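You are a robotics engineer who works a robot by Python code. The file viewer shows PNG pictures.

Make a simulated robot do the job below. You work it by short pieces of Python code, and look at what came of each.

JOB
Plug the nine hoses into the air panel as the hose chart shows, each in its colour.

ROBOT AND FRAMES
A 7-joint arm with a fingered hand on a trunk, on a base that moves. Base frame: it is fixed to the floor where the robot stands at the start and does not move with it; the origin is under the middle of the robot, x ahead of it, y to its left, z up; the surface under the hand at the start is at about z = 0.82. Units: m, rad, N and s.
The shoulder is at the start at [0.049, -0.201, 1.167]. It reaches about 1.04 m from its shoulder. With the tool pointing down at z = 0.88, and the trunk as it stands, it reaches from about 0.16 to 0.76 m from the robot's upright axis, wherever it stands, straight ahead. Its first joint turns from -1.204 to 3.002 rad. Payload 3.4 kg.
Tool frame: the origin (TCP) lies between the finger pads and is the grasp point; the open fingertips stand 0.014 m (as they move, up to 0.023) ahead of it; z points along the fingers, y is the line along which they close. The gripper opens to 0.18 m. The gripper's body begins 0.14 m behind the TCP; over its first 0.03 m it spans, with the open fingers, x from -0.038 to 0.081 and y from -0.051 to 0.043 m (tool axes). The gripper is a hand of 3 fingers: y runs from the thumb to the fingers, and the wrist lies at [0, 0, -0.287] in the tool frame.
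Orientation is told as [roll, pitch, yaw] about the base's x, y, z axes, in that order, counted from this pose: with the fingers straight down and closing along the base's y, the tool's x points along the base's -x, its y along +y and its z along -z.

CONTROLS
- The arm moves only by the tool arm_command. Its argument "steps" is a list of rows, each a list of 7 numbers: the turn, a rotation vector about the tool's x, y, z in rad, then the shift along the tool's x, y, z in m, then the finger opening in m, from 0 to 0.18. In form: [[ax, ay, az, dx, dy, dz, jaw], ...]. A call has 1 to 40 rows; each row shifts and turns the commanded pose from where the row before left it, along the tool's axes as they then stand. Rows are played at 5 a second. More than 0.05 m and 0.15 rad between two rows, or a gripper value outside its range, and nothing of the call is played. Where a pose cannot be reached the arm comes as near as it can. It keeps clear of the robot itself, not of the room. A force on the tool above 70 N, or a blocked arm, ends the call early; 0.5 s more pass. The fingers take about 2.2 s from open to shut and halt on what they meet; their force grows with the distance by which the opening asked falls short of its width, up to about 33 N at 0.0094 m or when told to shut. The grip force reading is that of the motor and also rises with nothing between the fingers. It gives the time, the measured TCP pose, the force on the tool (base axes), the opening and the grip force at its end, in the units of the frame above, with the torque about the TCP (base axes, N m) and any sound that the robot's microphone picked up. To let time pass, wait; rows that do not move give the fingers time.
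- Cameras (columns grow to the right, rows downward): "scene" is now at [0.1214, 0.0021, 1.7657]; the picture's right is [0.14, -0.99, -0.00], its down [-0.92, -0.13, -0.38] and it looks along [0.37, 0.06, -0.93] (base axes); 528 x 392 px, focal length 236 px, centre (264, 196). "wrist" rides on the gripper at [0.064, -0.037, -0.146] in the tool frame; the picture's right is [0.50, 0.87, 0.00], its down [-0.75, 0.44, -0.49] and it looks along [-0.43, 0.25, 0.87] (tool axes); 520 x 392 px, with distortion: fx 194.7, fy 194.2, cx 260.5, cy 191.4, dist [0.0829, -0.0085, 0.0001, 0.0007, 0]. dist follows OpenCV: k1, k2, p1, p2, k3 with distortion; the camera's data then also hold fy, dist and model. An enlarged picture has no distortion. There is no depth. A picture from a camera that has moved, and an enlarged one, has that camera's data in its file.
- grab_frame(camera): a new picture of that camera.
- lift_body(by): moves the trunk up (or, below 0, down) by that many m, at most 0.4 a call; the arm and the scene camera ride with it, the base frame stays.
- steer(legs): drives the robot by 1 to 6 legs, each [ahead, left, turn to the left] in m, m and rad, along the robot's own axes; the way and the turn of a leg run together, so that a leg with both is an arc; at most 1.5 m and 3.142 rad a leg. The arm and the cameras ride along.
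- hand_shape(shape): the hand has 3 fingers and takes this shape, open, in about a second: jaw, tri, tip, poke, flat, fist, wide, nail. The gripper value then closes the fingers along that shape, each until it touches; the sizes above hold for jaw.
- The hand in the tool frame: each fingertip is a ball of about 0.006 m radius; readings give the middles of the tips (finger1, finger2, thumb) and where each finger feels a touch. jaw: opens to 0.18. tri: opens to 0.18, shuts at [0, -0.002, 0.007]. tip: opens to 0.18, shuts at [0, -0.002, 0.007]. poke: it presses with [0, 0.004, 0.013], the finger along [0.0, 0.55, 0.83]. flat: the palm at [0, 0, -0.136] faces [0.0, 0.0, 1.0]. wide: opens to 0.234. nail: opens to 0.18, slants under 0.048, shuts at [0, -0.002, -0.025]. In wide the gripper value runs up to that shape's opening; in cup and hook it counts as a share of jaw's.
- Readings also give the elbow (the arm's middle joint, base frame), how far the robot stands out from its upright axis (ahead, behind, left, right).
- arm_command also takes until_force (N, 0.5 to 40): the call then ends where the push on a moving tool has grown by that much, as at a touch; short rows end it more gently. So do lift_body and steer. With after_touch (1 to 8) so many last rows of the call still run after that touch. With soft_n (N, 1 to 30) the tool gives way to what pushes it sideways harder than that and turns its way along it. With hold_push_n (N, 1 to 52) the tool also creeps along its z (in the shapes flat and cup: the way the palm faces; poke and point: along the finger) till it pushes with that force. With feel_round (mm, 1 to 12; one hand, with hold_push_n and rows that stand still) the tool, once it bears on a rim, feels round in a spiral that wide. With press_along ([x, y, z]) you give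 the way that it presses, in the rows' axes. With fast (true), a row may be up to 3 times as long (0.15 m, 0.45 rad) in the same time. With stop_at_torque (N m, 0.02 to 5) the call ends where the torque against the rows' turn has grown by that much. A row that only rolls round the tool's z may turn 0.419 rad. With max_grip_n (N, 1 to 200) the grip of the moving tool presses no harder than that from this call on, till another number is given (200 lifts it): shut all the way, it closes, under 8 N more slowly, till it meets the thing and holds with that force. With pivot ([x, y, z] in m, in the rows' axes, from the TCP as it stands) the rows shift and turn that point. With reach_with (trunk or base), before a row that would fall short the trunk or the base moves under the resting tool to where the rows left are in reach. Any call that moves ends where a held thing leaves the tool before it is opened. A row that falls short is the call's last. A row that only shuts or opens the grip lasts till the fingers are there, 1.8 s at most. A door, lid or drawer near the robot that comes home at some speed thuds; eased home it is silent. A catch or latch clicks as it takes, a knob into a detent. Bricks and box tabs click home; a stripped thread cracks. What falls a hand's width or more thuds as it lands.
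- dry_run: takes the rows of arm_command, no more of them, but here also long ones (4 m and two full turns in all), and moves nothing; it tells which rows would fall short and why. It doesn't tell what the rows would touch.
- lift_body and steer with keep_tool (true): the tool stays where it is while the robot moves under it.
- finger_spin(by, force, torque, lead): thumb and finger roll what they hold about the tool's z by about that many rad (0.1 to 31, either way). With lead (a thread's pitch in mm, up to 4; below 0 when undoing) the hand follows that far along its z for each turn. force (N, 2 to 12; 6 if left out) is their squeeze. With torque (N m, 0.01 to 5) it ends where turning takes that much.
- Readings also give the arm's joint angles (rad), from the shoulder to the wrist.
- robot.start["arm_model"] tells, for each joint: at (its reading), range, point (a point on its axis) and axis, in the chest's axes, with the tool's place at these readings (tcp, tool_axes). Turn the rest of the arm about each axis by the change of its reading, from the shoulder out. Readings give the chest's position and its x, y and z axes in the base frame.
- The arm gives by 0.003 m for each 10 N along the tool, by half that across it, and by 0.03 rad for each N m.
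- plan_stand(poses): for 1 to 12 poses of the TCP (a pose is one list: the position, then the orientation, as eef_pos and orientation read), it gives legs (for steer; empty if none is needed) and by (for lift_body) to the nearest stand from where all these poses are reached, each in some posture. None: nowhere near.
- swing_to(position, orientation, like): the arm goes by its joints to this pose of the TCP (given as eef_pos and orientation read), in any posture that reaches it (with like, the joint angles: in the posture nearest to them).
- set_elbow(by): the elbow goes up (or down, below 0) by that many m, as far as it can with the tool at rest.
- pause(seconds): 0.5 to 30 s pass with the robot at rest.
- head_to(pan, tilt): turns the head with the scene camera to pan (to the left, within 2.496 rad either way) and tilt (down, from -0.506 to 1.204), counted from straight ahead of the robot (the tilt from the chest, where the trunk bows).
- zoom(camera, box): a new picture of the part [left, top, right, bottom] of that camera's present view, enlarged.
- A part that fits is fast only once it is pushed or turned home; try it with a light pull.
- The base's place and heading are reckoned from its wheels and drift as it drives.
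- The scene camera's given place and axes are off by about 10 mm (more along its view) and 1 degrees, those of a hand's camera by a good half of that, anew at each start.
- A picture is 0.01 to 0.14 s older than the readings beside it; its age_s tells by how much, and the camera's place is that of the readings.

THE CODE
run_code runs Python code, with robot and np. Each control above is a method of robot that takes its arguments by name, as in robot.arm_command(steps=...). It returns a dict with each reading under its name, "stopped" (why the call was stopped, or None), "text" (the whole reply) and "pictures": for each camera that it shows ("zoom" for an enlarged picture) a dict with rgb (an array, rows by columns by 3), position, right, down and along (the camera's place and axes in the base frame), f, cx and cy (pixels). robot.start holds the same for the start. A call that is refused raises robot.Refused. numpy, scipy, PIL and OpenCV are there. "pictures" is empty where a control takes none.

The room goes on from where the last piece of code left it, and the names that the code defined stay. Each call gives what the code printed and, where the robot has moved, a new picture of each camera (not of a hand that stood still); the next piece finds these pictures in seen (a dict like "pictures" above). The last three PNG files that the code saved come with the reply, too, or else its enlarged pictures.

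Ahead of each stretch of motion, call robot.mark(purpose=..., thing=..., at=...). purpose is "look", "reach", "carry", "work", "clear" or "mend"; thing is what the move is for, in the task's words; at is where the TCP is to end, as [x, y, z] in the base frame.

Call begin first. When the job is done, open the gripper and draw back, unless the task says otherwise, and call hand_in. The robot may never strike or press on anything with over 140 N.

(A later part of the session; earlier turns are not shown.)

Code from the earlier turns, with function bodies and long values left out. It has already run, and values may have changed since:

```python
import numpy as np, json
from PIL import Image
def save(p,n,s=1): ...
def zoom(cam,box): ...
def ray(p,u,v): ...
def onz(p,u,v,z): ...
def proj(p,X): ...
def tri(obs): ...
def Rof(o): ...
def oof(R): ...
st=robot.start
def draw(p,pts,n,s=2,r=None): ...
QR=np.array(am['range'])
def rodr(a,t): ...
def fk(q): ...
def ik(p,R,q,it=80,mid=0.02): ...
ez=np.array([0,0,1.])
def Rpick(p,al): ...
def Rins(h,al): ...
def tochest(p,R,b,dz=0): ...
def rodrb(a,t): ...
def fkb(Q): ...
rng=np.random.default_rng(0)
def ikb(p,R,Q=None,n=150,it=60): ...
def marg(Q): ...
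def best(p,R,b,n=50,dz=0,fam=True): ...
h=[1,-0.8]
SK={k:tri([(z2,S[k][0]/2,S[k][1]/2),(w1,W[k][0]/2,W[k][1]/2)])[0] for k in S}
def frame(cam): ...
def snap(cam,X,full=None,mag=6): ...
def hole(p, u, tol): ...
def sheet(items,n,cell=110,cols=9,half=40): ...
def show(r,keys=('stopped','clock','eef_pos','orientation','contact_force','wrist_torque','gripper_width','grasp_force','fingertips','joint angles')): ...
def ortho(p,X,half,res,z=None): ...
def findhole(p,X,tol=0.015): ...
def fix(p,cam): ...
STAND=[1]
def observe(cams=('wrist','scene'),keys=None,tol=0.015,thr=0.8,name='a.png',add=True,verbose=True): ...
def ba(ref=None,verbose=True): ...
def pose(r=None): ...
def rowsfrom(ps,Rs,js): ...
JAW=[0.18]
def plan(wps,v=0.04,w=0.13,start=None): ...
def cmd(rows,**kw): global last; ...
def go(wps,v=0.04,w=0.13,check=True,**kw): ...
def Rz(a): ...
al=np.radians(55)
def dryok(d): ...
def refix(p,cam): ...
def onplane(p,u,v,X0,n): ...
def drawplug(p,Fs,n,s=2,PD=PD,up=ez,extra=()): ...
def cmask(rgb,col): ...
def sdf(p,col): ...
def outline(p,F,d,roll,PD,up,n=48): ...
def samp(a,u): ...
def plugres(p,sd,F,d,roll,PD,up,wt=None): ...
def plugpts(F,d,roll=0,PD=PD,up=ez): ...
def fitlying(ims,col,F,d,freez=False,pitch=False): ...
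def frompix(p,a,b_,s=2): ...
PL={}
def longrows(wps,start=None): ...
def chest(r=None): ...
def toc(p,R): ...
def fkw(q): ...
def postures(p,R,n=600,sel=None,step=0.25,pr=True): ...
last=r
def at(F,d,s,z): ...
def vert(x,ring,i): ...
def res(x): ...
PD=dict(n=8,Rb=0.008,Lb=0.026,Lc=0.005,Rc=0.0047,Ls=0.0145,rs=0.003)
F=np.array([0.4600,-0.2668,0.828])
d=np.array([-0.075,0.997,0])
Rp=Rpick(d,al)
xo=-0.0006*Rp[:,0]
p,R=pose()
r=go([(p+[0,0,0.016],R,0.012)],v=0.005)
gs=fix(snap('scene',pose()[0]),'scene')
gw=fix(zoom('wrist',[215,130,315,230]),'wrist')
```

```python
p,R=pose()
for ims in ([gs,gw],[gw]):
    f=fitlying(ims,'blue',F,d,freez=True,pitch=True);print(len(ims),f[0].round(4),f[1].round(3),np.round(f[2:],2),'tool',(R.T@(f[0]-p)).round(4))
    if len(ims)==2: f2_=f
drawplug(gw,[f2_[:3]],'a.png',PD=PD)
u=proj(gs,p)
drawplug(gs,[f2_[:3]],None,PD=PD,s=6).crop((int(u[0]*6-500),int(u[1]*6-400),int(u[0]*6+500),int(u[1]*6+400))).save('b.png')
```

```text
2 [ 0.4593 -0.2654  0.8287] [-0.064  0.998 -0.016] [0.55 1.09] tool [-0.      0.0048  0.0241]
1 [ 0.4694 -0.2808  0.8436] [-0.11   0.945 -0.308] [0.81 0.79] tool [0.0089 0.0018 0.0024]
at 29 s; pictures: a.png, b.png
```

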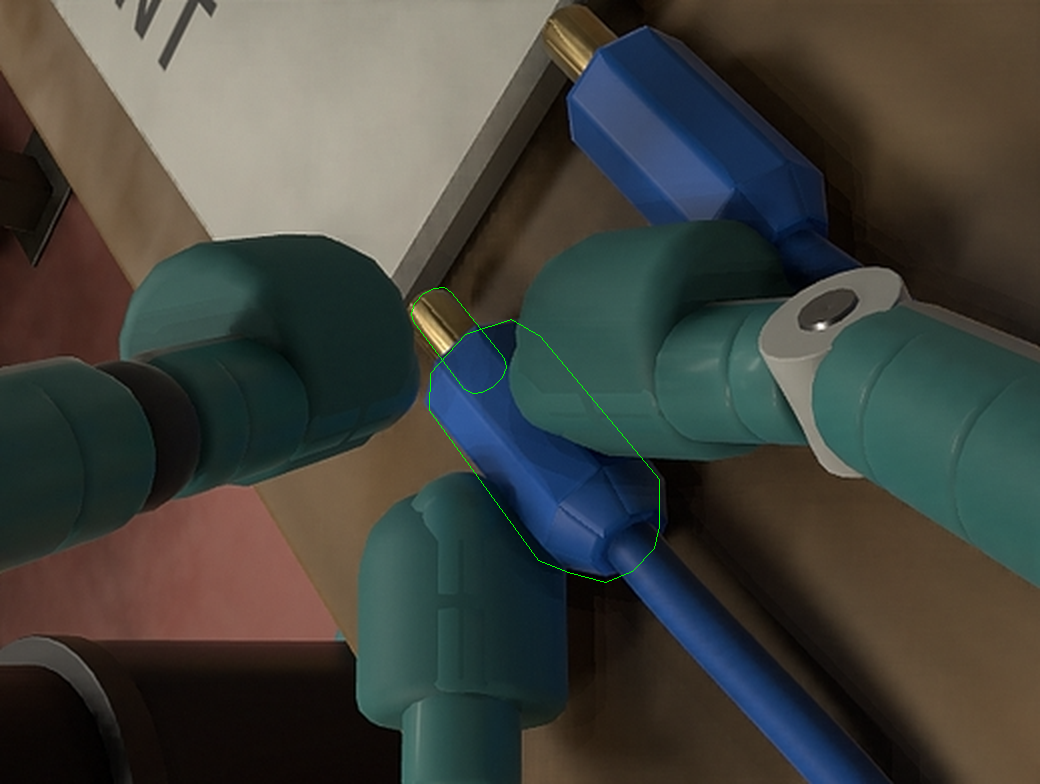

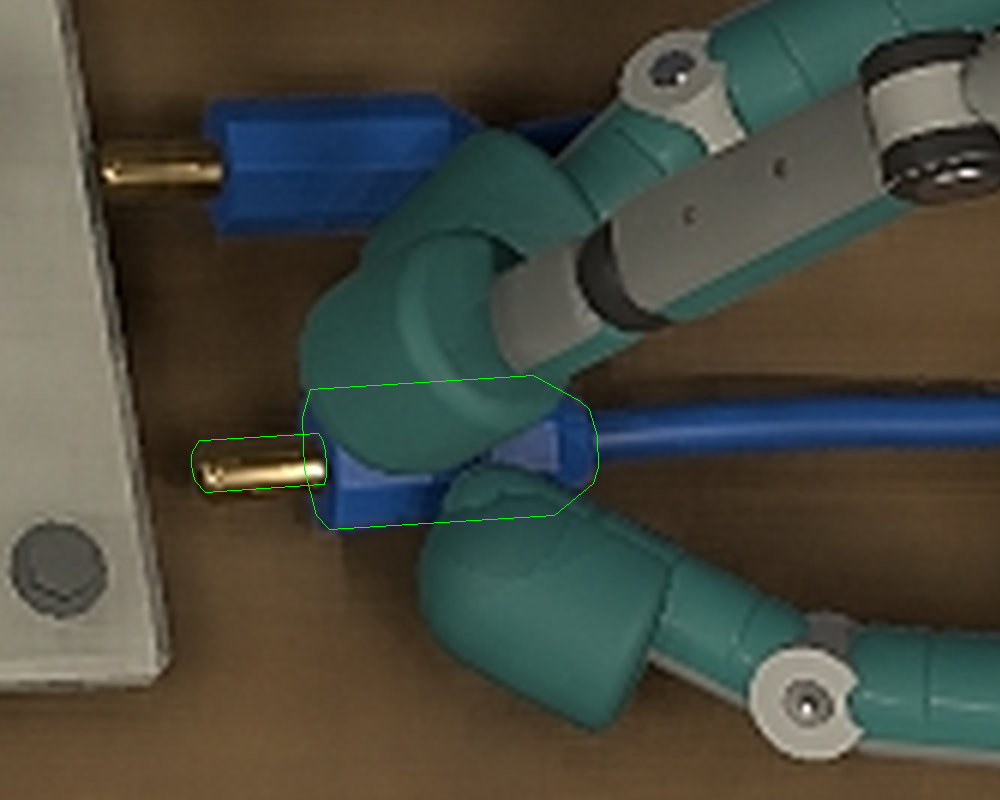

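```python
RB=rodr(ez,-2*np.pi/3)   # tool = grasp frame @ RB: finger1 on top, thumb and finger2 low
def TP(d,al): return Rpick(d,al)@RB
def TI(h,al): return Rins(h,al)@RB
F=np.array([0.4595,-0.266,0.828])
pg=at(F,d,-0.04,0.93)
sel=lambda q:q[2]<-1 and 1.2<q[0]<2.6
print('pregrasp');postures(pg,TP(d,al),sel=sel)
print('far');postures(at(*PL['B4b'][:2],-0.02,0.84),TP(PL['B4b'][1],al),sel=sel)
for k in ('PR','1A','4A','SF'):
    print(k);postures(SK[k]+[0,0,0.02],TI(h,al),sel=sel)
```

```text
pregrasp
   [ 1.21  2.1  -1.41  2.04  2.69 -1.18 -0.63] 0.17 [ 0.15 -0.59  1.25]
   [ 1.21  2.09 -1.73  1.87 -0.44  1.2   2.15] 0.47 [ 0.15 -0.59  1.24]
   [ 1.5   2.12 -1.56  2.06  2.55 -1.26 -0.49] 0.31 [ 0.13 -0.59  1.2 ]
   [ 1.56  2.1  -1.88  1.84 -0.62  1.29  2.33] 0.46 [ 0.14 -0.59  1.18]
   [ 1.84  2.14 -1.99  1.82 -0.76  1.4   2.45] 0.43 [ 0.13 -0.59  1.13]
   [ 1.89  2.17 -1.75  2.09  2.39 -1.4  -0.32] 0.4 [ 0.12 -0.59  1.13]
   [ 2.11  2.19 -2.08  1.8  -0.89  1.52  2.57] 0.38 [ 0.12 -0.58  1.07]
   [ 2.4   2.27 -2.14  1.78 -1.04  1.69  2.69] 0.29 [ 0.13 -0.56  1.01]
   [ 2.45  2.32 -1.95  2.11  2.19 -1.72 -0.07] 0.25 [ 0.13 -0.55  1.  ]
far
PR
   [ 1.73  0.51 -1.71  2.15 -1.84  2.01 -2.56] 0.0 [ 0.54 -0.22  1.2 ]
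   [ 2.06  0.4  -2.06  2.15 -1.66  1.67 -2.49] 0.34 [ 0.52 -0.19  1.3 ]
   [ 2.28  0.26 -2.29  2.15 -1.54  1.41 -2.48] 0.28 [ 0.48 -0.15  1.38]
   [ 2.51  0.   -2.54  2.15 -1.35  1.03 -2.54] 0.03 [ 0.4  -0.09  1.45]
1A
   [ 1.72  0.15 -1.74  2.09  1.46 -2.01  0.91] 0.0 [ 0.52 -0.08  1.19]
   [ 1.72  0.11 -1.69  1.7  -1.82  1.99 -2.62] 0.02 [ 0.51 -0.07  1.2 ]
   [ 1.95  0.08 -1.93  2.09  1.6  -1.75  0.92] 0.26 [ 0.5  -0.06  1.28]
   [ 1.96  0.05 -1.95  1.7  -1.59  1.72 -2.58] 0.28 [ 0.49 -0.05  1.28]
   [ 2.17 -0.02 -2.1   2.09  1.73 -1.49  0.9 ] 0.38 [ 0.46 -0.04  1.35]
   [ 2.18 -0.07 -2.18  1.7  -1.38  1.47 -2.61] 0.34 [ 0.45 -0.03  1.35]
   [ 2.38 -0.19 -2.26  2.08  1.89 -1.21  0.84] 0.21 [ 0.39 -0.01  1.41]
   [ 2.42 -0.26 -2.44  1.72 -1.08  1.15 -2.72] 0.13 [0.37 0.01 1.41]
   [ 2.59 -0.4  -2.38  2.06  2.12 -0.94  0.7 ] 0.0 [0.3  0.04 1.44]
4A
   [ 1.5   0.22 -1.32  1.28 -2.36  2.01  2.98] 0.0 [ 0.52 -0.11  1.12]
   [ 1.53  0.24 -1.58  1.6   1.02 -2.    0.26] 0.01 [ 0.53 -0.12  1.13]
   [ 1.74  0.23 -1.84  1.62  1.26 -1.8   0.36] 0.21 [ 0.53 -0.11  1.2 ]
   [ 1.94  0.16 -2.09  1.63  1.46 -1.58  0.41] 0.43 [ 0.51 -0.09  1.27]
   [ 2.14  0.   -2.37  1.63  1.7  -1.31  0.41] 0.2 [ 0.47 -0.05  1.33]
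SF
   [ 1.6   0.97 -1.53  2.26 -2.06  2.01 -2.97] 0.0 [ 0.5  -0.39  1.16]
   [ 1.87  0.93 -1.85  2.25 -1.97  1.85 -2.89] 0.12 [ 0.5  -0.38  1.22]
   [ 2.11  0.85 -2.13  2.24 -1.88  1.68 -2.82] 0.19 [ 0.5  -0.36  1.28]
   [ 2.33  0.69 -2.42  2.24 -1.79  1.45 -2.75] 0.15 [ 0.48 -0.32  1.35]
at 29 s; pictures: none, as the robot has not moved
```

```python
def bestfam(p,R,b=None,dz=0,n=200):
    Q=rng.uniform(QR[:,0],QR[:,1],(n,7)); Q[:,0]=rng.uniform(0,2.5,n);Q[:,2]=rng.uniform(-2.4,0,n);Q[:,1]=rng.uniform(0,2.2,n)
    Q,e=ikb(*(toc(np.array(p)-[0,0,dz],R) if b is None else tochest(p,R,b,dz)),Q=Q,it=35);Q=Q[(e<2e-3)&(Q[:,2]<0.3)&(Q[:,0]>0)]
    out=[]
    for m in (Q[:,5]>0,Q[:,5]<0):
        out.append(None if not m.any() else Q[m][np.argmax(marg(Q[m]))])
    return out
def fmt(o): return ' | '.join('--' if q is None else str(q.round(2))+' %.2f'%marg(q) for q in o)
for k in ('B1b','B2b','B3b','B4a','B4b'):
    print(k,fmt(bestfam(at(*PL[k][:2],-0.02,0.84),TP(PL[k][1],al))))
for hh in ([1,-0.8],[1,-0.3],[1,0],[1,0.6],[0,1]):
    print(hh)
    for k in ('PR','1A','2A','4A','SF','CR'):
        print('  ',k,fmt(bestfam(SK[k]+[0,0,0.02],TI(hh,al))))
```

```text
B1b [ 1.08  1.86 -1.79  1.77 -0.33  1.03  1.98] 0.70 | [ 1.82  1.96 -1.99  1.97  2.4  -1.16 -0.52] 0.46
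B2b [ 1.09  1.72 -1.72  1.54 -0.3   1.1   2.06] 0.84 | [ 1.99  1.81 -2.13  1.73  2.45 -1.18 -0.52] 0.42
B3b [ 1.18  1.56 -1.72  1.29 -0.31  1.19  2.13] 0.82 | [ 0.06  1.57 -0.28  1.46  2.62 -1.18 -0.63] 0.24
B4a [ 1.41  1.15 -2.12  0.6  -0.08  1.56  2.  ] 0.44 | [ 1.21  1.18 -1.18  0.8   2.42 -1.58 -0.7 ] 0.43
B4b -- | --
[1, -0.8]
   PR [ 2.19  0.32 -2.19  2.15 -1.59  1.52 -2.48] 0.37 | --
   1A [ 2.14 -0.04 -2.14  1.7  -1.41  1.51 -2.6 ] 0.36 | [ 2.1   0.02 -2.05  2.09  1.68 -1.58  0.91] 0.42
   2A [ 2.02  0.07 -2.07  1.58 -1.57  1.61 -2.76] 0.25 | [ 2.08  0.07 -2.11  1.97  1.62 -1.55  0.75] 0.45
   4A [ 1.51  0.22 -1.34  1.28 -2.34  2.    2.99] 0.01 | [ 1.97  0.14 -2.13  1.63  1.49 -1.54  0.41] 0.43
   SF [ 2.25  0.76 -2.31  2.24 -1.83  1.55 -2.77] 0.23 | [ 0.38 -0.4  -0.09  2.26 -1.08 -2.   -1.63] 0.00
   CR [ 0.64 -0.37  0.08  2.01  2.12  1.97  1.49] 0.03 | [ 1.96  0.59 -2.1   2.03  1.26 -1.63  0.42] 0.38
[1, -0.3]
   PR [ 2.32  0.32 -2.28  2.34 -1.75  1.33 -2.64] 0.18 | --
   1A [ 2.31 -0.06 -2.23  1.91 -1.5   1.25 -2.76] 0.24 | [ 2.05  0.13 -2.03  2.3   1.4  -1.59  0.72] 0.22
   2A [ 2.3  -0.   -2.32  1.8  -1.51  1.18 -2.92] 0.08 | [ 1.97  0.24 -2.03  2.18  1.29 -1.62  0.53] 0.33
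   4A [ 1.58  0.37 -1.46  1.53 -2.25  1.8   2.8 ] 0.20 | [ 1.92  0.32 -2.05  1.87  1.2  -1.5   0.19] 0.50
   SF [ 1.5   1.14 -1.4   2.43 -2.18  1.85  2.91] 0.09 | [ 0.34 -0.39 -0.05  2.44 -0.87 -1.99 -2.  ] 0.01
   CR [ 1.63  0.79 -1.54  1.88 -2.19  1.71  2.79] 0.21 | [ 1.71  0.8  -1.84  2.2   0.94 -1.68  0.02] 0.32
[1, 0]
   PR [ 2.1   0.61 -2.05  2.47 -1.99  1.54 -2.96] 0.04 | --
   1A [ 2.43 -0.07 -2.3   2.06 -1.61  1.03 -2.86] 0.14 | [ 1.66  0.33 -1.79  2.42  1.04 -1.91  0.37] 0.09
   2A [ 1.54  0.41 -1.46  1.99 -2.23  1.89  2.89] 0.11 | [ 1.72  0.42 -1.85  2.3   0.99 -1.76  0.21] 0.21
   4A [ 1.63  0.49 -1.54  1.67 -2.2   1.6   2.62] 0.38 | [ 1.8   0.49 -1.93  2.    0.99 -1.49 -0.08] 0.52
   SF [ 2.5   1.08 -2.53  2.49 -2.12  1.28  2.87] 0.03 | --
   CR [ 1.63  0.92 -1.54  1.98 -2.19  1.53  2.52] 0.48 | [ 1.19  0.89 -1.28  2.26  0.68 -1.76 -0.47] 0.25
[1, 0.6]
   PR -- | --
   1A [ 1.81  0.53 -1.73  2.28 -2.13  1.47  2.73] 0.23 | --
   2A [ 1.86  0.62 -1.8   2.14 -2.11  1.31  2.55] 0.37 | [ 0.98  0.54 -1.17  2.41  0.52 -1.88 -0.8 ] 0.10
   4A [ 1.79  0.69 -1.76  1.79 -2.04  1.13  2.15] 0.73 | [ 1.13  0.64 -1.17  2.09  0.67 -1.57 -0.99] 0.43
   SF [ 0.91  1.67 -0.9   2.43 -2.01  1.01  1.84] 0.08 | --
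   CR [ 2.01  1.09 -2.03  1.99 -1.96  0.95  1.96] 0.52 | [ 0.61  0.75 -0.51  2.29  0.65 -1.69 -1.38] 0.22
[0, 1]
   PR [ 0.33  1.18 -0.21  2.22 -1.58  1.29  0.57] 0.30 | --
   1A [ 1.82  0.93 -1.88  2.1  -1.56  0.76  1.02] 0.42 | [ 0.57  0.45 -0.5   2.46  1.01 -1.83 -2.06] 0.06
   2A [ 1.41  0.93 -1.39  1.9  -1.57  1.01  0.79] 0.61 | [ 0.68  0.53 -0.51  2.27  1.1  -1.71 -2.16] 0.24
   4A [ 1.53  0.82 -1.53  1.44 -1.29  1.    0.38] 1.01 | [ 1.54  0.85 -1.49  1.84  1.62 -0.98 -2.32] 0.68
   SF [ 1.81  1.65 -1.91  1.97 -1.14  1.03  0.03] 0.54 | [ 0.44  1.78 -0.51  2.32  2.   -0.82 -2.79] 0.19
   CR [ 1.53  1.16 -1.57  1.55 -1.14  1.04  0.11] 0.96 | [ 0.89  1.04 -0.65  1.93  1.58 -1.36 -2.57] 0.43
at 29 s; pictures: none, as the robot has not moved
```

```python
def mfam(p,R,b,dz=0,f=1):
    o=bestfam(p,R,b,dz,n=60)[f];return -1 if o is None else round(float(marg(o)),2)
hh=[1,-1]
L=[('B1a',at(F,d,-0.02,0.84),TP(d,al))]+[(k,at(*PL[k][:2],-0.02,0.84),TP(PL[k][1],al)) for k in ('B3b','B4b')]+[(k,SK[k]+[0,0,0.02],TI(hh,al)) for k in ('PR','SF','LR','CR','1A','4A')]+[('PRup',SK['PR']+[0,0,0.12],TI(hh,al))]
print([a[0] for a in L])
for b,dz in [((0.035,-0.04,0.4),0),((0.035,-0.04,0.4),0.1),((-0.05,-0.04,0.4),0),((-0.05,-0.1,0.4),0),((-0.03,-0.1,0.2),0),((0.0,-0.1,0.1),0),((0.0,-0.05,0.1),0),((0.05,-0.05,0.0),0),((0.05,-0.05,0.0),0.1),((0.05,-0.1,0.2),0.1),((0.0,-0.15,0.4),0),((0.05,-0.15,0.4),0.1)]:
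    print(b,dz,[mfam(p_,R_,b,dz) for _,p_,R_ in L])
```

```text
['B1a', 'B3b', 'B4b', 'PR', 'SF', 'LR', 'CR', '1A', '4A', 'PRup']
(0.035, -0.04, 0.4) 0 [0.44, 0.25, 0.21, 0.03, -1, 0.32, 0.4, 0.21, 0.43, 0.06]
(0.035, -0.04, 0.4) 0.1 [0.23, 0.58, -1, 0.1, 0.07, 0.28, 0.41, 0.32, 0.39, 0.03]
(-0.05, -0.04, 0.4) 0 [0.47, 0.44, -1, 0.2, 0.18, 0.34, 0.38, 0.4, 0.31, 0.2]
(-0.05, -0.1, 0.4) 0 [0.47, 0.6, -1, 0.27, 0.27, 0.32, 0.38, 0.36, 0.3, 0.36]
(-0.03, -0.1, 0.2) 0 [0.47, 0.6, -1, 0.43, 0.35, 0.45, 0.45, 0.18, 0.0, 0.42]
(0.0, -0.1, 0.1) 0 [0.51, 0.62, -1, 0.36, 0.33, 0.33, 0.4, 0.08, -1, 0.18]
(0.0, -0.05, 0.1) 0 [0.53, 0.62, -1, 0.3, 0.25, 0.35, 0.35, 0.18, 0.12, 0.32]
(0.05, -0.05, 0.0) 0 [0.5, 0.6, -1, 0.25, 0.17, 0.4, 0.28, 0.07, 0.04, 0.27]
(0.05, -0.05, 0.0) 0.1 [0.63, 0.68, -1, 0.07, 0.25, 0.42, 0.42, 0.06, 0.02, 0.25]
(0.05, -0.1, 0.2) 0.1 [0.38, 0.71, -1, 0.34, 0.22, 0.43, 0.45, 0.12, 0.13, 0.28]
(0.0, -0.15, 0.4) 0 [0.33, 0.74, 0.43, 0.31, 0.21, 0.42, 0.4, 0.21, 0.22, 0.41]
(0.05, -0.15, 0.4) 0.1 [0.34, 0.79, 0.57, 0.35, 0.2, 0.39, 0.43, 0.2, 0.24, 0.31]
at 29 s; pictures: none, as the robot has not moved
```

```python
p,R=pose()
robot.mark(purpose='mend',thing='blue hose, first plug',at=[0.5,-0.33,0.98])
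r=go([(p+[0,-0.002,0.02],R,0.026),([0.52,-0.25,1.0],R,0.028)],v=0.035)
def legto(b):
    x,y,th=last['robot x, y, heading'];dth=b[2]-th;dv=rodr(ez,-(th+dth/2))@np.array([b[0]-x,b[1]-y,0])
    if abs(dth)>1e-3: dv*=(dth/2)/np.sin(dth/2)
    return [float(dv[0]),float(dv[1]),float(dth)]
leg=legto((0.0,-0.15,0.407));print(leg)
r=robot.steer(legs=[leg]);last=r;show(r);print(r['robot x, y, heading']);STAND[0]=2
qc=np.array(last['joint angles'])
c=postures(pg,TP(d,al),sel=lambda q:q[5]<0 and q[2]<0)
```

```text
went 6 rows; err mm [0.2 0.1 0.1] deg [0.2 0.  0. ] F [-0.2, 0.8, -0.1] stop None q [1.717, 1.974, -1.716, 1.861, -0.661, 1.335, -1.525]
[-0.07489501083281665, -0.08608436183391426, 0.0]
stopped : None
clock : 33.1
eef_pos : [0.4852, -0.358, 0.9992]
orientation : [-0.961, 0.0, -3.068]
contact_force : [-0.6, -1.1, -0.1]
wrist_torque : [0.01, 0.01, 0.03]
gripper_width : 0.0277
grasp_force : 0.0
fingertips : [[0.0187, 0.0099, 0.0083], [-0.0185, 0.01, 0.0067], [0.0003, -0.021, 0.0073]]
joint angles : [1.717, 1.974, -1.719, 1.861, -0.658, 1.333, -1.527]
[0.0011, -0.1462, 0.406]
   [-0.38  2.56 -0.69  1.97 -2.36 -1.17 -1.64] 0.0 [ 0.36 -0.46  1.42]
   [-0.14  2.39 -0.64  2.01 -2.62 -1.   -1.39] 0.17 [ 0.31 -0.53  1.41]
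   [ 0.69  2.03 -0.93  2.16  2.86 -0.88 -0.61] 0.0 [ 0.2  -0.67  1.29]
   [ 0.96  1.99 -1.1   2.19  2.71 -0.92 -0.46] 0.15 [ 0.18 -0.68  1.25]
   [ 1.3   1.96 -1.34  2.21  2.56 -0.99 -0.32] 0.3 [ 0.17 -0.69  1.21]
   [ 1.58  1.97 -1.55  2.23  2.46 -1.05 -0.22] 0.29 [ 0.16 -0.7   1.17]
   [ 1.85  1.99 -1.74  2.24  2.37 -1.13 -0.12] 0.27 [ 0.15 -0.7   1.13]
   [ 2.11  2.04 -1.91  2.25  2.28 -1.23 -0.04] 0.26 [ 0.15 -0.69  1.09]
   [ 2.49  2.16 -2.12  2.26  2.15 -1.42  0.1 ] 0.25 [ 0.15 -0.67  1.01]
   [ 2.8   2.32 -2.22  2.27  2.04 -1.66  0.22] 0.17 [ 0.16 -0.62  0.93]
at 33 s; pictures: scene, wrist
```

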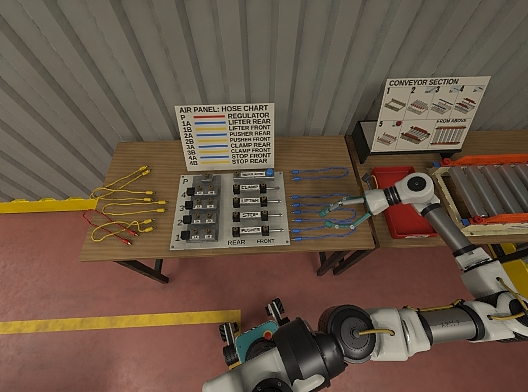

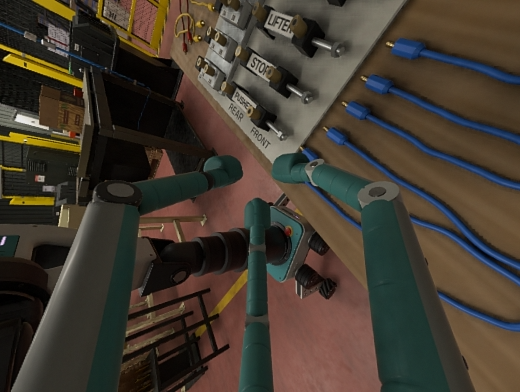

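```python
o=observe(tol=0.012,thr=0.68,name='a.png',verbose=False);vo=ba(verbose=False);print(SK['PR'],SK['4A'])
qt=np.array([1.85,1.99,-1.74,2.24,2.37,-1.13,-0.12])
for t in np.linspace(0,1,9):
    p_,R_,P_=fkw(qc+t*(qt-qc));print('  ',p_.round(2),R_[:,2].round(2),'wrist',P_[5].round(2),'elb',P_[3].round(2))
gs=fix(zoom('scene',[280,160,390,250]),'scene');save(gs,'b.png',2)
```

```text
rms mm 0.043 max 0.14 cal [[ 2.  -3.8  3.1  5.3  3.6  3.7]
 [ 0.3  1.1 -3.  -2.5  9.7 -6.3]] sd wrist [1.1 1.  2.4 1.2 1.2 2.2] stands [[ 0.4 -3.6 -4.7]
 [-0.3 -1.2 -0. ]] sd sock [0.92 1.72 2.37]
[ 0.48096367 -0.0218792   0.88127984] [0.67749917 0.14941161 0.88127593]
   [ 0.48 -0.36  1.  ] [-0.06  0.82 -0.58] wrist [ 0.5  -0.59  1.17] elb [ 0.16 -0.7   1.15]
   [ 0.56 -0.32  1.12] [ 0.19  0.95 -0.23] wrist [ 0.5  -0.6   1.18] elb [ 0.15 -0.7   1.15]
   [ 0.63 -0.35  1.2 ] [0.46 0.89 0.06] wrist [ 0.5  -0.6   1.19] elb [ 0.15 -0.7   1.14]
   [ 0.71 -0.41  1.23] [0.7  0.7  0.16] wrist [ 0.51 -0.61  1.18] elb [ 0.15 -0.7   1.14]
   [ 0.75 -0.46  1.18] [0.86 0.51 0.05] wrist [ 0.51 -0.61  1.17] elb [ 0.15 -0.7   1.14]
   [ 0.76 -0.48  1.09] [ 0.87  0.44 -0.21] wrist [ 0.51 -0.61  1.15] elb [ 0.15 -0.7   1.14]
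   [ 0.71 -0.44  0.99] [ 0.71  0.52 -0.48] wrist [ 0.5  -0.59  1.13] elb [ 0.15 -0.7   1.14]
   [ 0.6  -0.37  0.93] [ 0.37  0.68 -0.63] wrist [ 0.5  -0.57  1.11] elb [ 0.15 -0.7   1.13]
   [ 0.46 -0.3   0.93] [-0.06  0.82 -0.57] wrist [ 0.48 -0.54  1.09] elb [ 0.15 -0.7   1.13]
at 33 s; pictures: a.png, b.png
```

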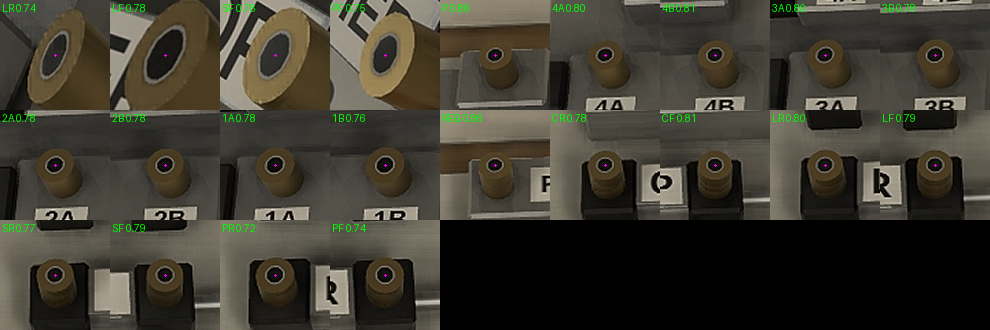

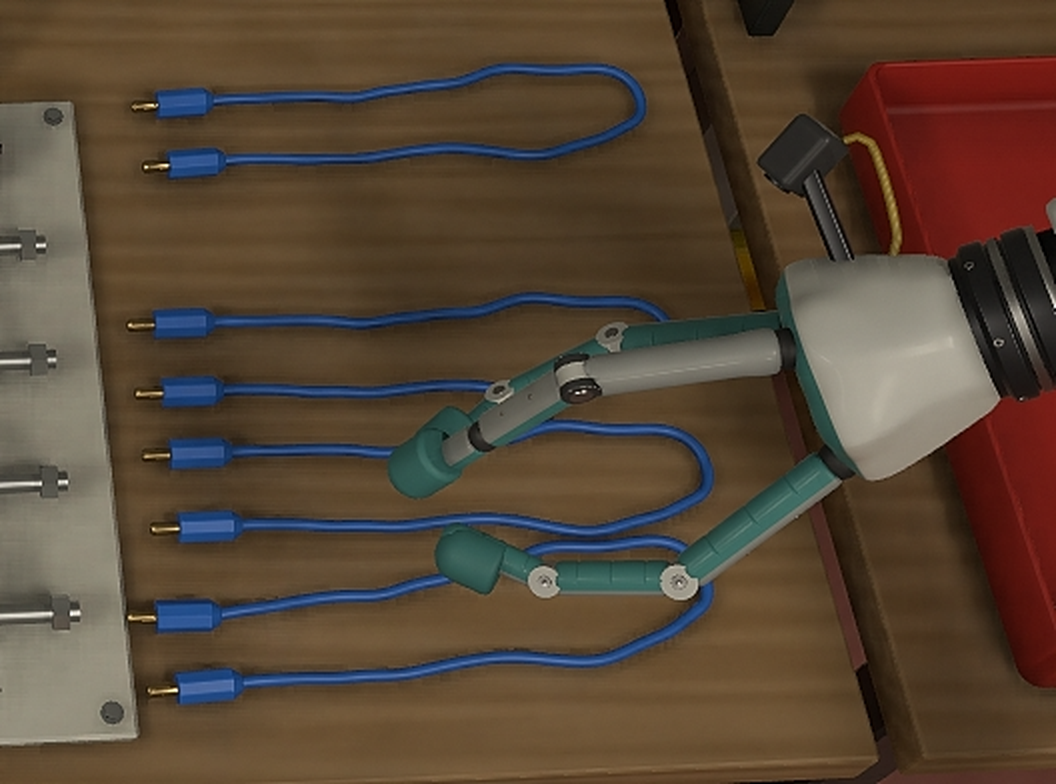

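```python
def locate(k,col,F0=None,d0=None,cams=('scene',),name=None,**kw):
    F0=PL[k][0] if F0 is None else F0;d0=PL[k][1] if d0 is None else d0
    ims=[]
    for c in cams:
        q=snap(c,F0-0.012*d0,mag=6 if c=='scene' else 4)
        if q is not None: ims.append(fix(q,c))
    f=fitlying(ims,col,F0,d0,**kw)
    print(k,f[0].round(4),'dir',np.degrees(np.arctan2(f[1][1],f[1][0])).round(1),'pitch',np.degrees(np.arcsin(f[1][2])).round(1),'rms',round(f[3],2),'moved',((f[0]-F0)*1000).round(1))
    if name: panel([(q,[f[:3]],f[0]-0.01*f[1]) for q in ims],name)
    PL[k]=f;return f
def panel(items,name,half=0.045,size=520,up=ez,extra=()):
    W_=Image.new('RGB',(size*len(items),size))
    for i,(q,fs,X) in enumerate(items):
        hp=half*q['f']/((X-q['position'])@q['along']);s=size/(2*hp);u=proj(q,X)*s
        W_.paste(drawplug(q,fs,None,s=s,PD=PD,up=up,extra=extra).crop((int(u[0]-size/2),int(u[1]-size/2),int(u[0]-size/2)+size,int(u[1]-size/2)+size)),(i*size,0))
    W_.save(name)
F,d=locate('B1a','blue',*frompix(gs,(180,690),(235,686)))[:2]
locate('B1b','blue',*frompix(gs,(158,617),(212,615)))
pg=at(F,d,-0.035,0.91)
robot.mark(purpose='reach',thing='blue hose, first plug',at=pg.tolist())
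try:
    r=robot.swing_to(position=pg.tolist(),orientation=oof(TP(d,al)).tolist(),like=qt.tolist());last=r;show(r)
except robot.Refused as e: print('refused',e)
```

```text
B1a [ 0.458  -0.2645  0.828 ] dir 96.0 pitch 0.0 rms 0.23 moved [0.5 1.2 0. ]
B1b [ 0.4945 -0.2567  0.828 ] dir 91.4 pitch 0.0 rms 0.2 moved [0.3 0.6 0. ]
stopped : None
clock : 38.5
eef_pos : [0.4617, -0.2991, 0.9105]
orientation : [0.622, 0.79, -0.681]
contact_force : [0.5, -0.8, 0.2]
wrist_torque : [-0.01, -0.03, 0.0]
gripper_width : 0.0279
grasp_force : 0.0
fingertips : [[0.0187, 0.0099, 0.0083], [-0.0185, 0.01, 0.0067], [0.0003, -0.021, 0.0073]]
joint angles : [1.737, 1.962, -1.698, 2.244, 2.391, -1.072, -0.195]
at 38 s; pictures: scene, wrist, 223_zoom.png, 225_zoom.png
```

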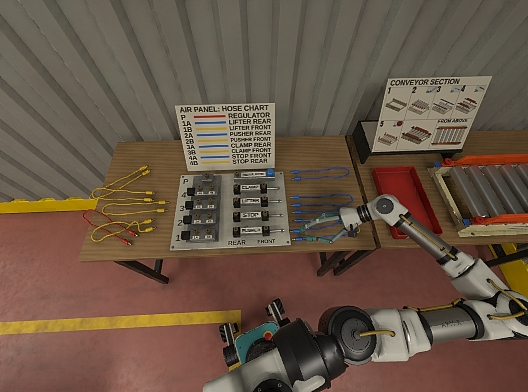

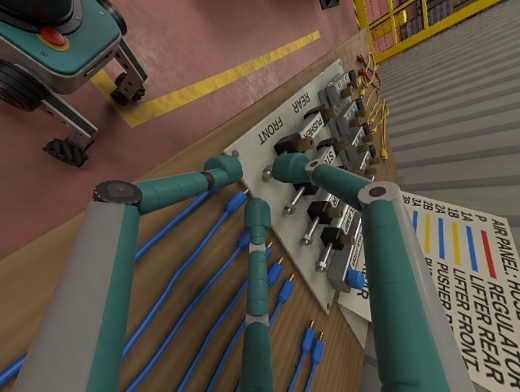

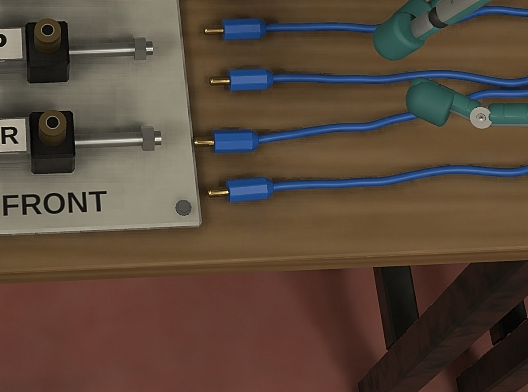

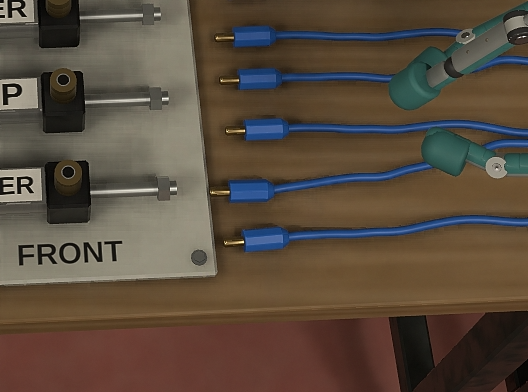

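```python
o=observe(tol=0.01,thr=0.68,name=None,verbose=False);print([k for k in o if k[0]=='wrist']);vo=ba(verbose=False);print(SK['PR'],SK['4A'])
F,d=locate('B1a','blue',F,d)[:2]
Rp=TP(d,al)
robot.mark(purpose='reach',thing='blue hose, first plug',at=at(F,d,-0.019,0.839).tolist())
r=go([(at(F,d,-0.019,0.853),Rp,0.027)],v=0.02)
r=go([(at(F,d,-0.019,0.834),Rp,0.027)],v=0.002,until_force=3.0)
def brief(r):
    print('  p',r['eef_pos'],'F',r['contact_force'],'T',r['wrist_torque'],'w',r['gripper_width'],'g',r['grasp_force'])
    G=lambda t:None if not isinstance(t,(list,tuple)) else (RB@np.array(t)*1000).round(1).tolist()
    print('  tipsG',[G(t) for t in r['fingertips']])
    for l in r['text'].split('\n'):
        if l.startswith('touch'):
            print('  touchG',[G(t) for t in eval(l[6:].replace('-,','None,').replace('-]','None]'))])
        elif l.split(':')[0] not in st and not l.startswith('joints allow'): print('  >',l)
brief(r)
def look(X=None,name='a.png',fs=(),half=0.04,up=ez):
    X=pose()[0] if X is None else X
    qs=[fix(snap('scene',X),'scene'),fix(snap('wrist',X,mag=3.5),'wrist')]
    panel([(q,fs,X) for q in qs],name,half=half,up=up);return qs
qs=look(F-0.012*d,fs=[PL['B1a'][:3]])
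```

```text
[('wrist', '4A'), ('wrist', '4B'), ('wrist', '3A'), ('wrist', '2B'), ('wrist', '1A'), ('wrist', '1B'), ('wrist', 'SR'), ('wrist', 'PR'), ('wrist', 'PF')]
rms mm 0.052 max 0.23 cal [[ 2.6 -3.4  4.3  5.7  3.2  4.7]
 [-1.1  1.  -3.1 -3.2 10.3 -5.2]] sd wrist [0.3 0.6 1.5 0.7 0.7 1. ] stands [[ 1.5 -3.4 -4.3]
 [ 0.1 -1.1  0.3]] sd sock [0.45 0.78 0.68]
[ 0.4804271  -0.02091087  0.87973879] [0.67752489 0.15027127 0.87971401]
B1a [ 0.4572 -0.2635  0.828 ] dir 95.9 pitch 0.0 rms 0.26 moved [-0.8  1.1  0. ]
went 3 rows; err mm [0.  0.3 0. ] deg [ 0.2 -0.1 -0. ] F [-0.4, 0.4, -0.8] stop None q [1.676, 1.874, -1.857, 2.215, 2.353, -0.909, -0.307]
went 10 rows; err mm [1.5 0.3 7.3] deg [0.3 0.1 0. ] F [-0.7, -1.6, 1.1] stop stopped in row 8: the force on the tool changed by as much as was asked; the commanded pose now lies on the row's line, as far along as the tool got q [1.662, 1.857, -1.88, 2.201, 2.353, -0.885, -0.337]
  p [0.4607, -0.282, 0.8413] F [-0.7, -1.6, 1.1] T [-0.02, -0.05, -0.02] w 0.0259 g 0.2
  tipsG [[0.2, -19.1, 8.4], [17.1, 9.0, 7.3], [-17.1, 10.7, 6.7]]
  touchG [None, [29.4, 13.6, -0.7], None]
  > stopped in row 8: the force on the tool changed by as much as was asked; the commanded pose now lies on the row's line, as far along as the tool got
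at 42 s; pictures: scene, wrist, a.png
```

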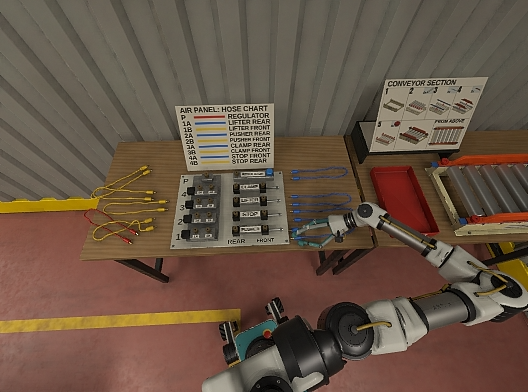

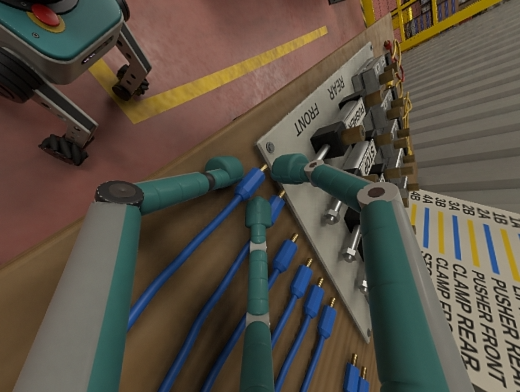

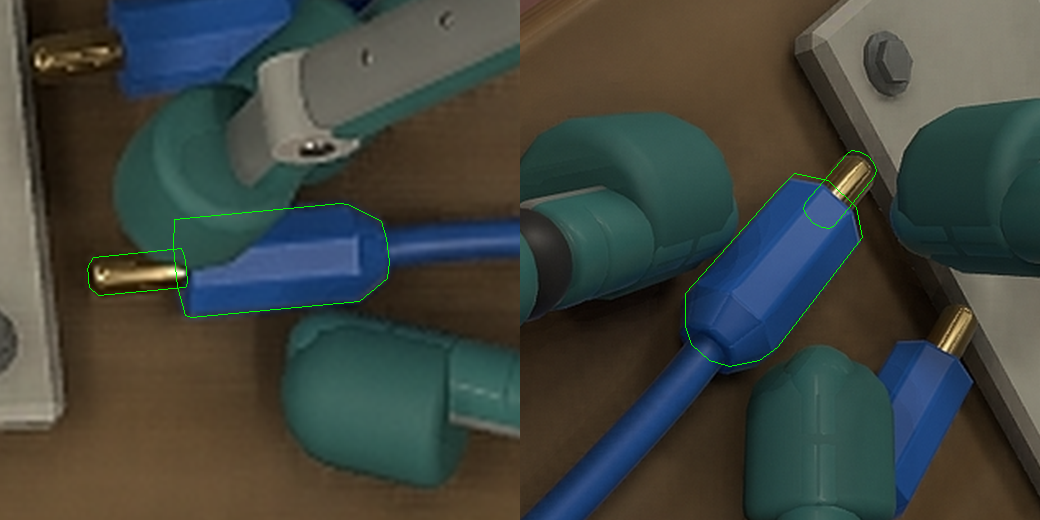

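```python
p,R=pose();sh=-0.001*Rpick(d,al)[:,0]
r=cmd(rowsfrom([p,p+sh-[0,0,0.002],p+sh-[0,0,0.003],p+sh-[0,0,0.003],p+sh-[0,0,0.003]],[R]*5,[0,0.021,0.016,0.012,0.012]));brief(r)
qs=look(F-0.012*d,fs=[PL['B1a'][:3]])
```

```text
p [0.4589, -0.2822, 0.8401] F [-0.5, -1.5, 4.5] T [0.07, 0.0, -0.01] w 0.0112 g 4.6
  tipsG [[-4.2, -4.7, 5.8], [5.8, -4.0, 4.8], [-9.2, 5.0, 5.1]]
  > mean force: [0.04, -0.64, 5.08]
  touchG [None, None, [-4.1, 3.7, 6.0]]
at 43 s; pictures: scene, wrist, a.png
```

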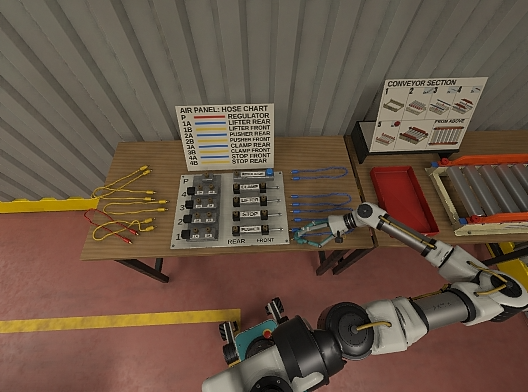

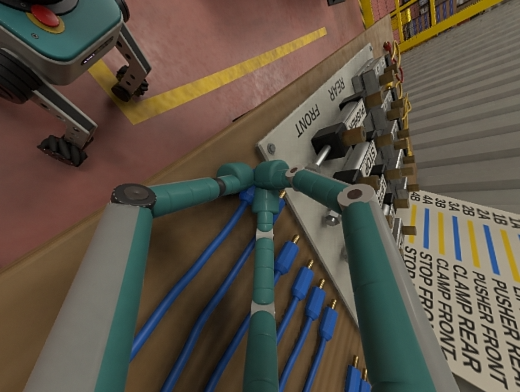

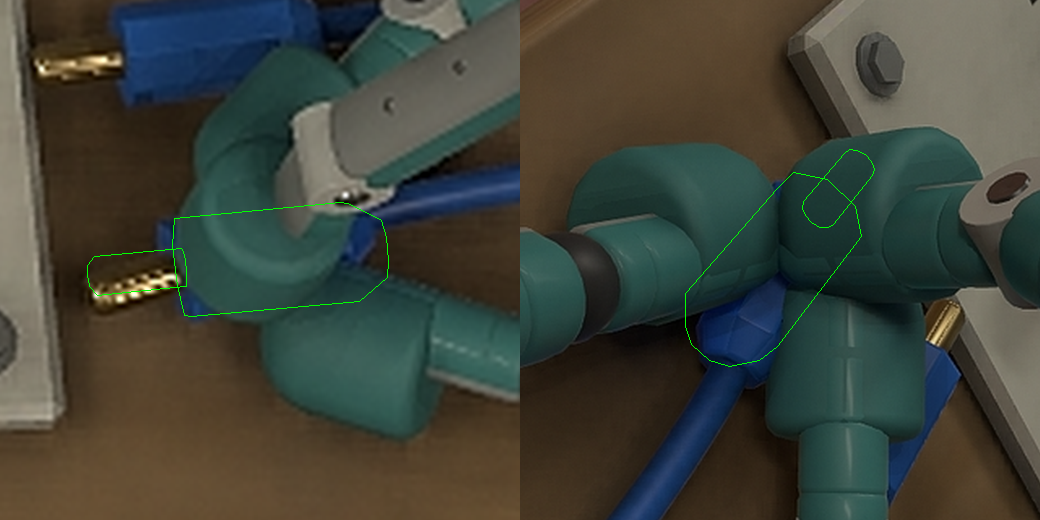

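```python
p,R=pose()
robot.mark(purpose='mend',thing='blue hose, first plug',at=p.tolist())
r=go([(p+[0,0,0.012],R,0.027)],v=0.004);brief(r)
d0=rodr(ez,0.1)@d
f=locate('B1a','blue',F,d0,cams=('scene','wrist'),freez=True,name='a.png')
f=locate('B1b','blue',cams=('scene',))
```

```text
went 4 rows; err mm [-0.9 -0.5 -1.7] deg [ 0.1 -0.1  0. ] F [-0.5, -0.1, -0.6] stop None q [1.662, 1.871, -1.855, 2.213, 2.354, -0.899, -0.318]
  p [0.458, -0.2827, 0.8504] F [-0.5, -0.1, -0.6] T [0.02, 0.04, 0.02] w 0.0256 g 0.0
  tipsG [[-0.7, -19.1, 7.6], [17.3, 9.4, 6.9], [-17.4, 10.0, 8.5]]
B1a [ 0.4599 -0.2614  0.8273] dir 100.2 pitch 0.0 rms 0.18 moved [ 2.7  2.1 -0.7]
B1b [ 0.4914 -0.256   0.828 ] dir 99.0 pitch 0.0 rms 4.36 moved [-3.1  0.7  0. ]
at 45 s; pictures: scene, wrist, a.png
```

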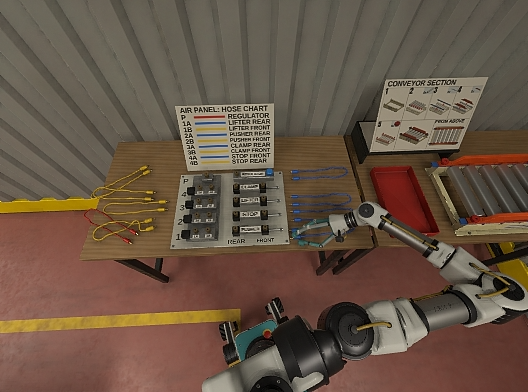

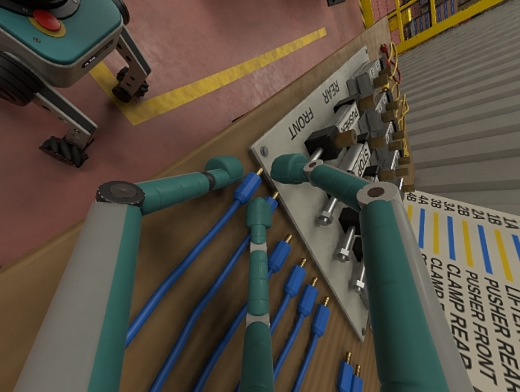

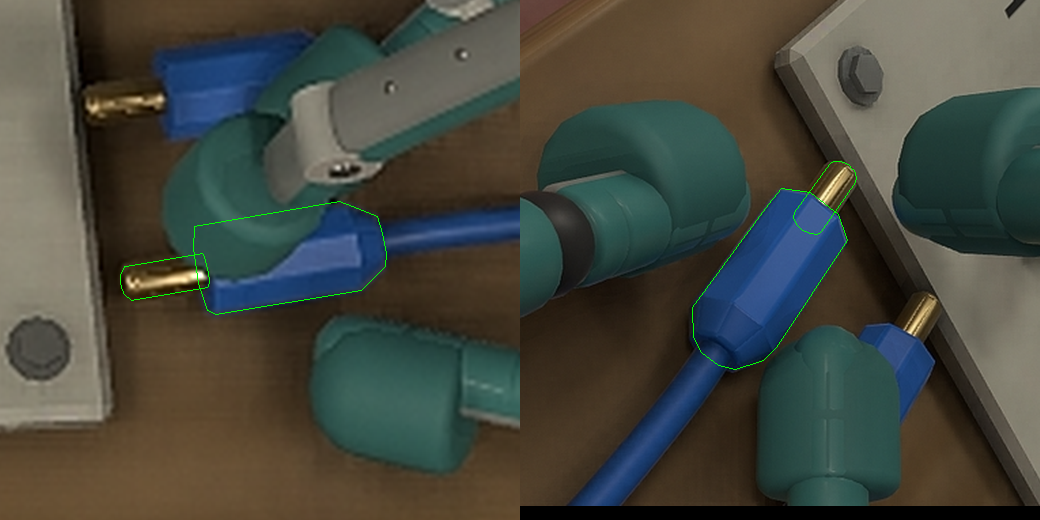

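```python
ZP=0.8273
F,d=PL['B1a'][:2];Rp=TP(d,al);xg=Rpick(d,al)[:,0]
r=go([(at(F,d,-0.019,0.848)-0.001*xg,Rp,0.0256)],v=0.005)
r=go([(at(F,d,-0.019,0.832)-0.001*xg,Rp,0.0256)],v=0.002,until_force=6.0);brief(r)
qs=look(F-0.012*d,fs=[PL['B1a'][:3]])
```

```text
went 2 rows; err mm [-0.  -0.4  0.3] deg [-0.   0.3 -0.2] F [0.1, 0.2, 0.6] stop None q [1.674, 1.815, -1.862, 2.157, 2.384, -0.958, -0.38]
went 9 rows; err mm [-0.6 -1.4 11.1] deg [ 0.1  0.5 -0.2] F [-1.2, 0.0, 1.4] stop stopped in row 6: the force on the tool changed by as much as was asked; the commanded pose now lies on the row's line, as far along as the tool got q [1.665, 1.812, -1.871, 2.154, 2.384, -0.944, -0.396]
  p [0.4617, -0.2817, 0.8431] F [-1.2, 0.0, 1.4] T [-0.08, -0.05, 0.01] w 0.0255 g 0.1
  tipsG [[-0.7, -19.1, 7.6], [19.9, 12.2, 7.7], [-16.3, 9.9, 8.2]]
  touchG [None, [35.8, 16.5, -3.5], None]
  > stopped in row 6: the force on the tool changed by as much as was asked; the commanded pose now lies on the row's line, as far along as the tool got
at 48 s; pictures: scene, wrist, a.png
```

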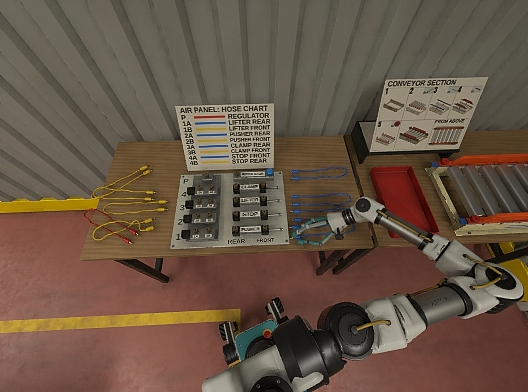

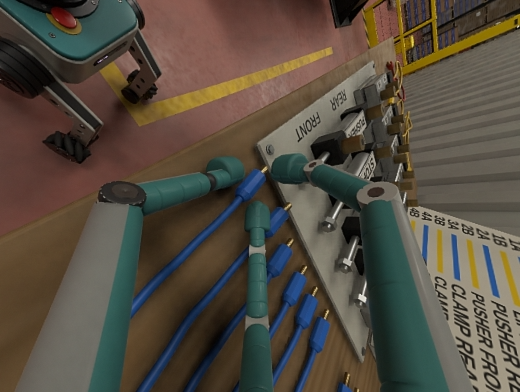

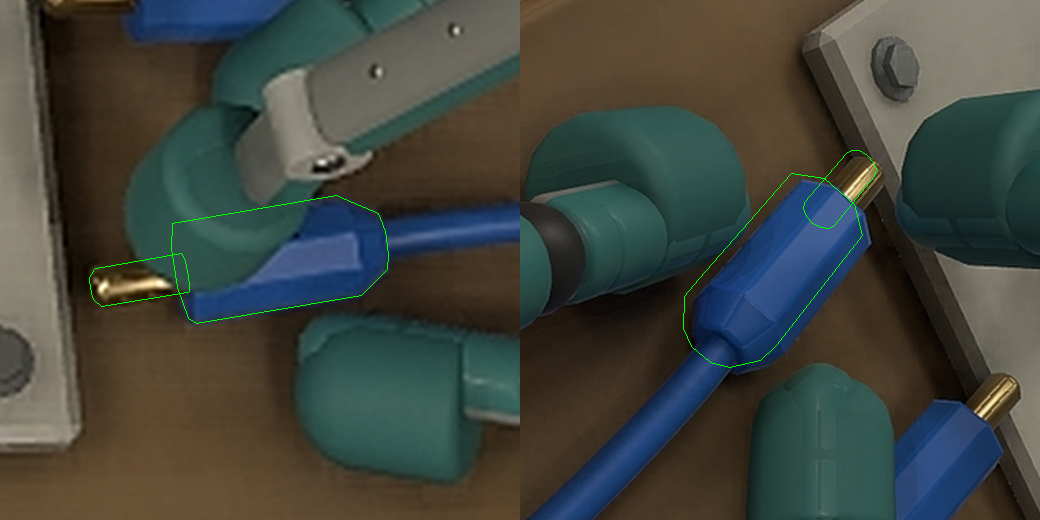

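```python
p,R=pose()
r=go([(np.r_[p[:2],0.833]+0.0012*xg,R,JAW[0])],v=0.0015,until_force=5.0);brief(r)
qs=look(F-0.012*d,fs=[PL['B1a'][:3]])
```

```text
went 7 rows; err mm [0.5 1.5 7.4] deg [ 0.  -0.4  0.1] F [1.4, -0.5, 2.7] stop stopped in row 6: the force on the tool changed by as much as was asked; the commanded pose now lies on the row's line, as far along as the tool got q [1.66, 1.799, -1.873, 2.142, 2.391, -0.944, -0.4]
  p [0.4634, -0.28, 0.8404] F [1.4, -0.5, 2.7] T [-0.04, -0.08, 0.04] w 0.0245 g 0.1
  tipsG [[-0.7, -19.1, 7.6], [16.8, 8.1, 7.2], [-16.7, 8.9, 7.0]]
  touchG [None, None, [-16.3, 14.7, 15.1]]
  > stopped in row 6: the force on the tool changed by as much as was asked; the commanded pose now lies on the row's line, as far along as the tool got
at 50 s; pictures: scene, wrist, a.png
```

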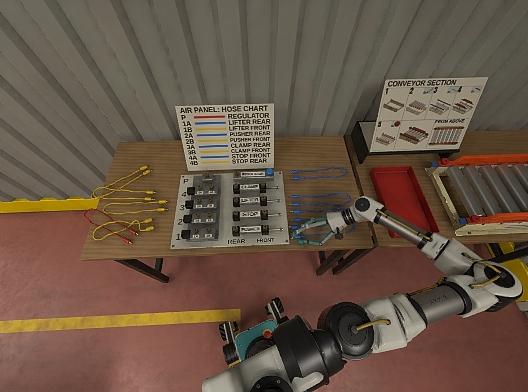

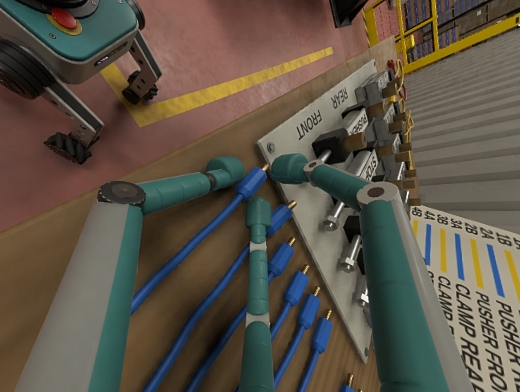

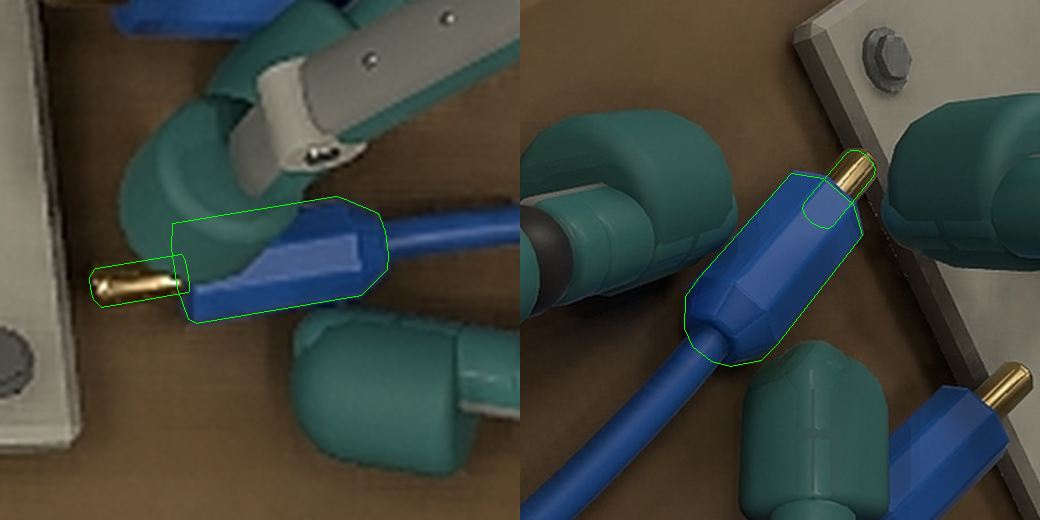

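```python
p,R=pose()
r=cmd(rowsfrom([p,p-[0,0,0.0012],p-[0,0,0.0018],p-[0,0,0.0018],p-[0,0,0.0018]],[R]*5,[0,0.0256,0.018,0.018,0.018]));brief(r)
qs=look(F-0.012*d,fs=[PL['B1a'][:3]])
```

```text
p [0.4637, -0.2807, 0.8376] F [0.5, -0.2, 3.4] T [-0.01, -0.02, 0.01] w 0.0176 g 1.5
  tipsG [[-0.7, -10.0, 6.2], [11.1, 0.9, 4.6], [-10.6, 5.6, 6.8]]
  > mean force: [0.22, -1.1, 3.86]
  touchG [None, [8.0, 3.7, 5.6], [-6.4, 7.6, 7.1]]
at 51 s; pictures: scene, wrist, a.png
```

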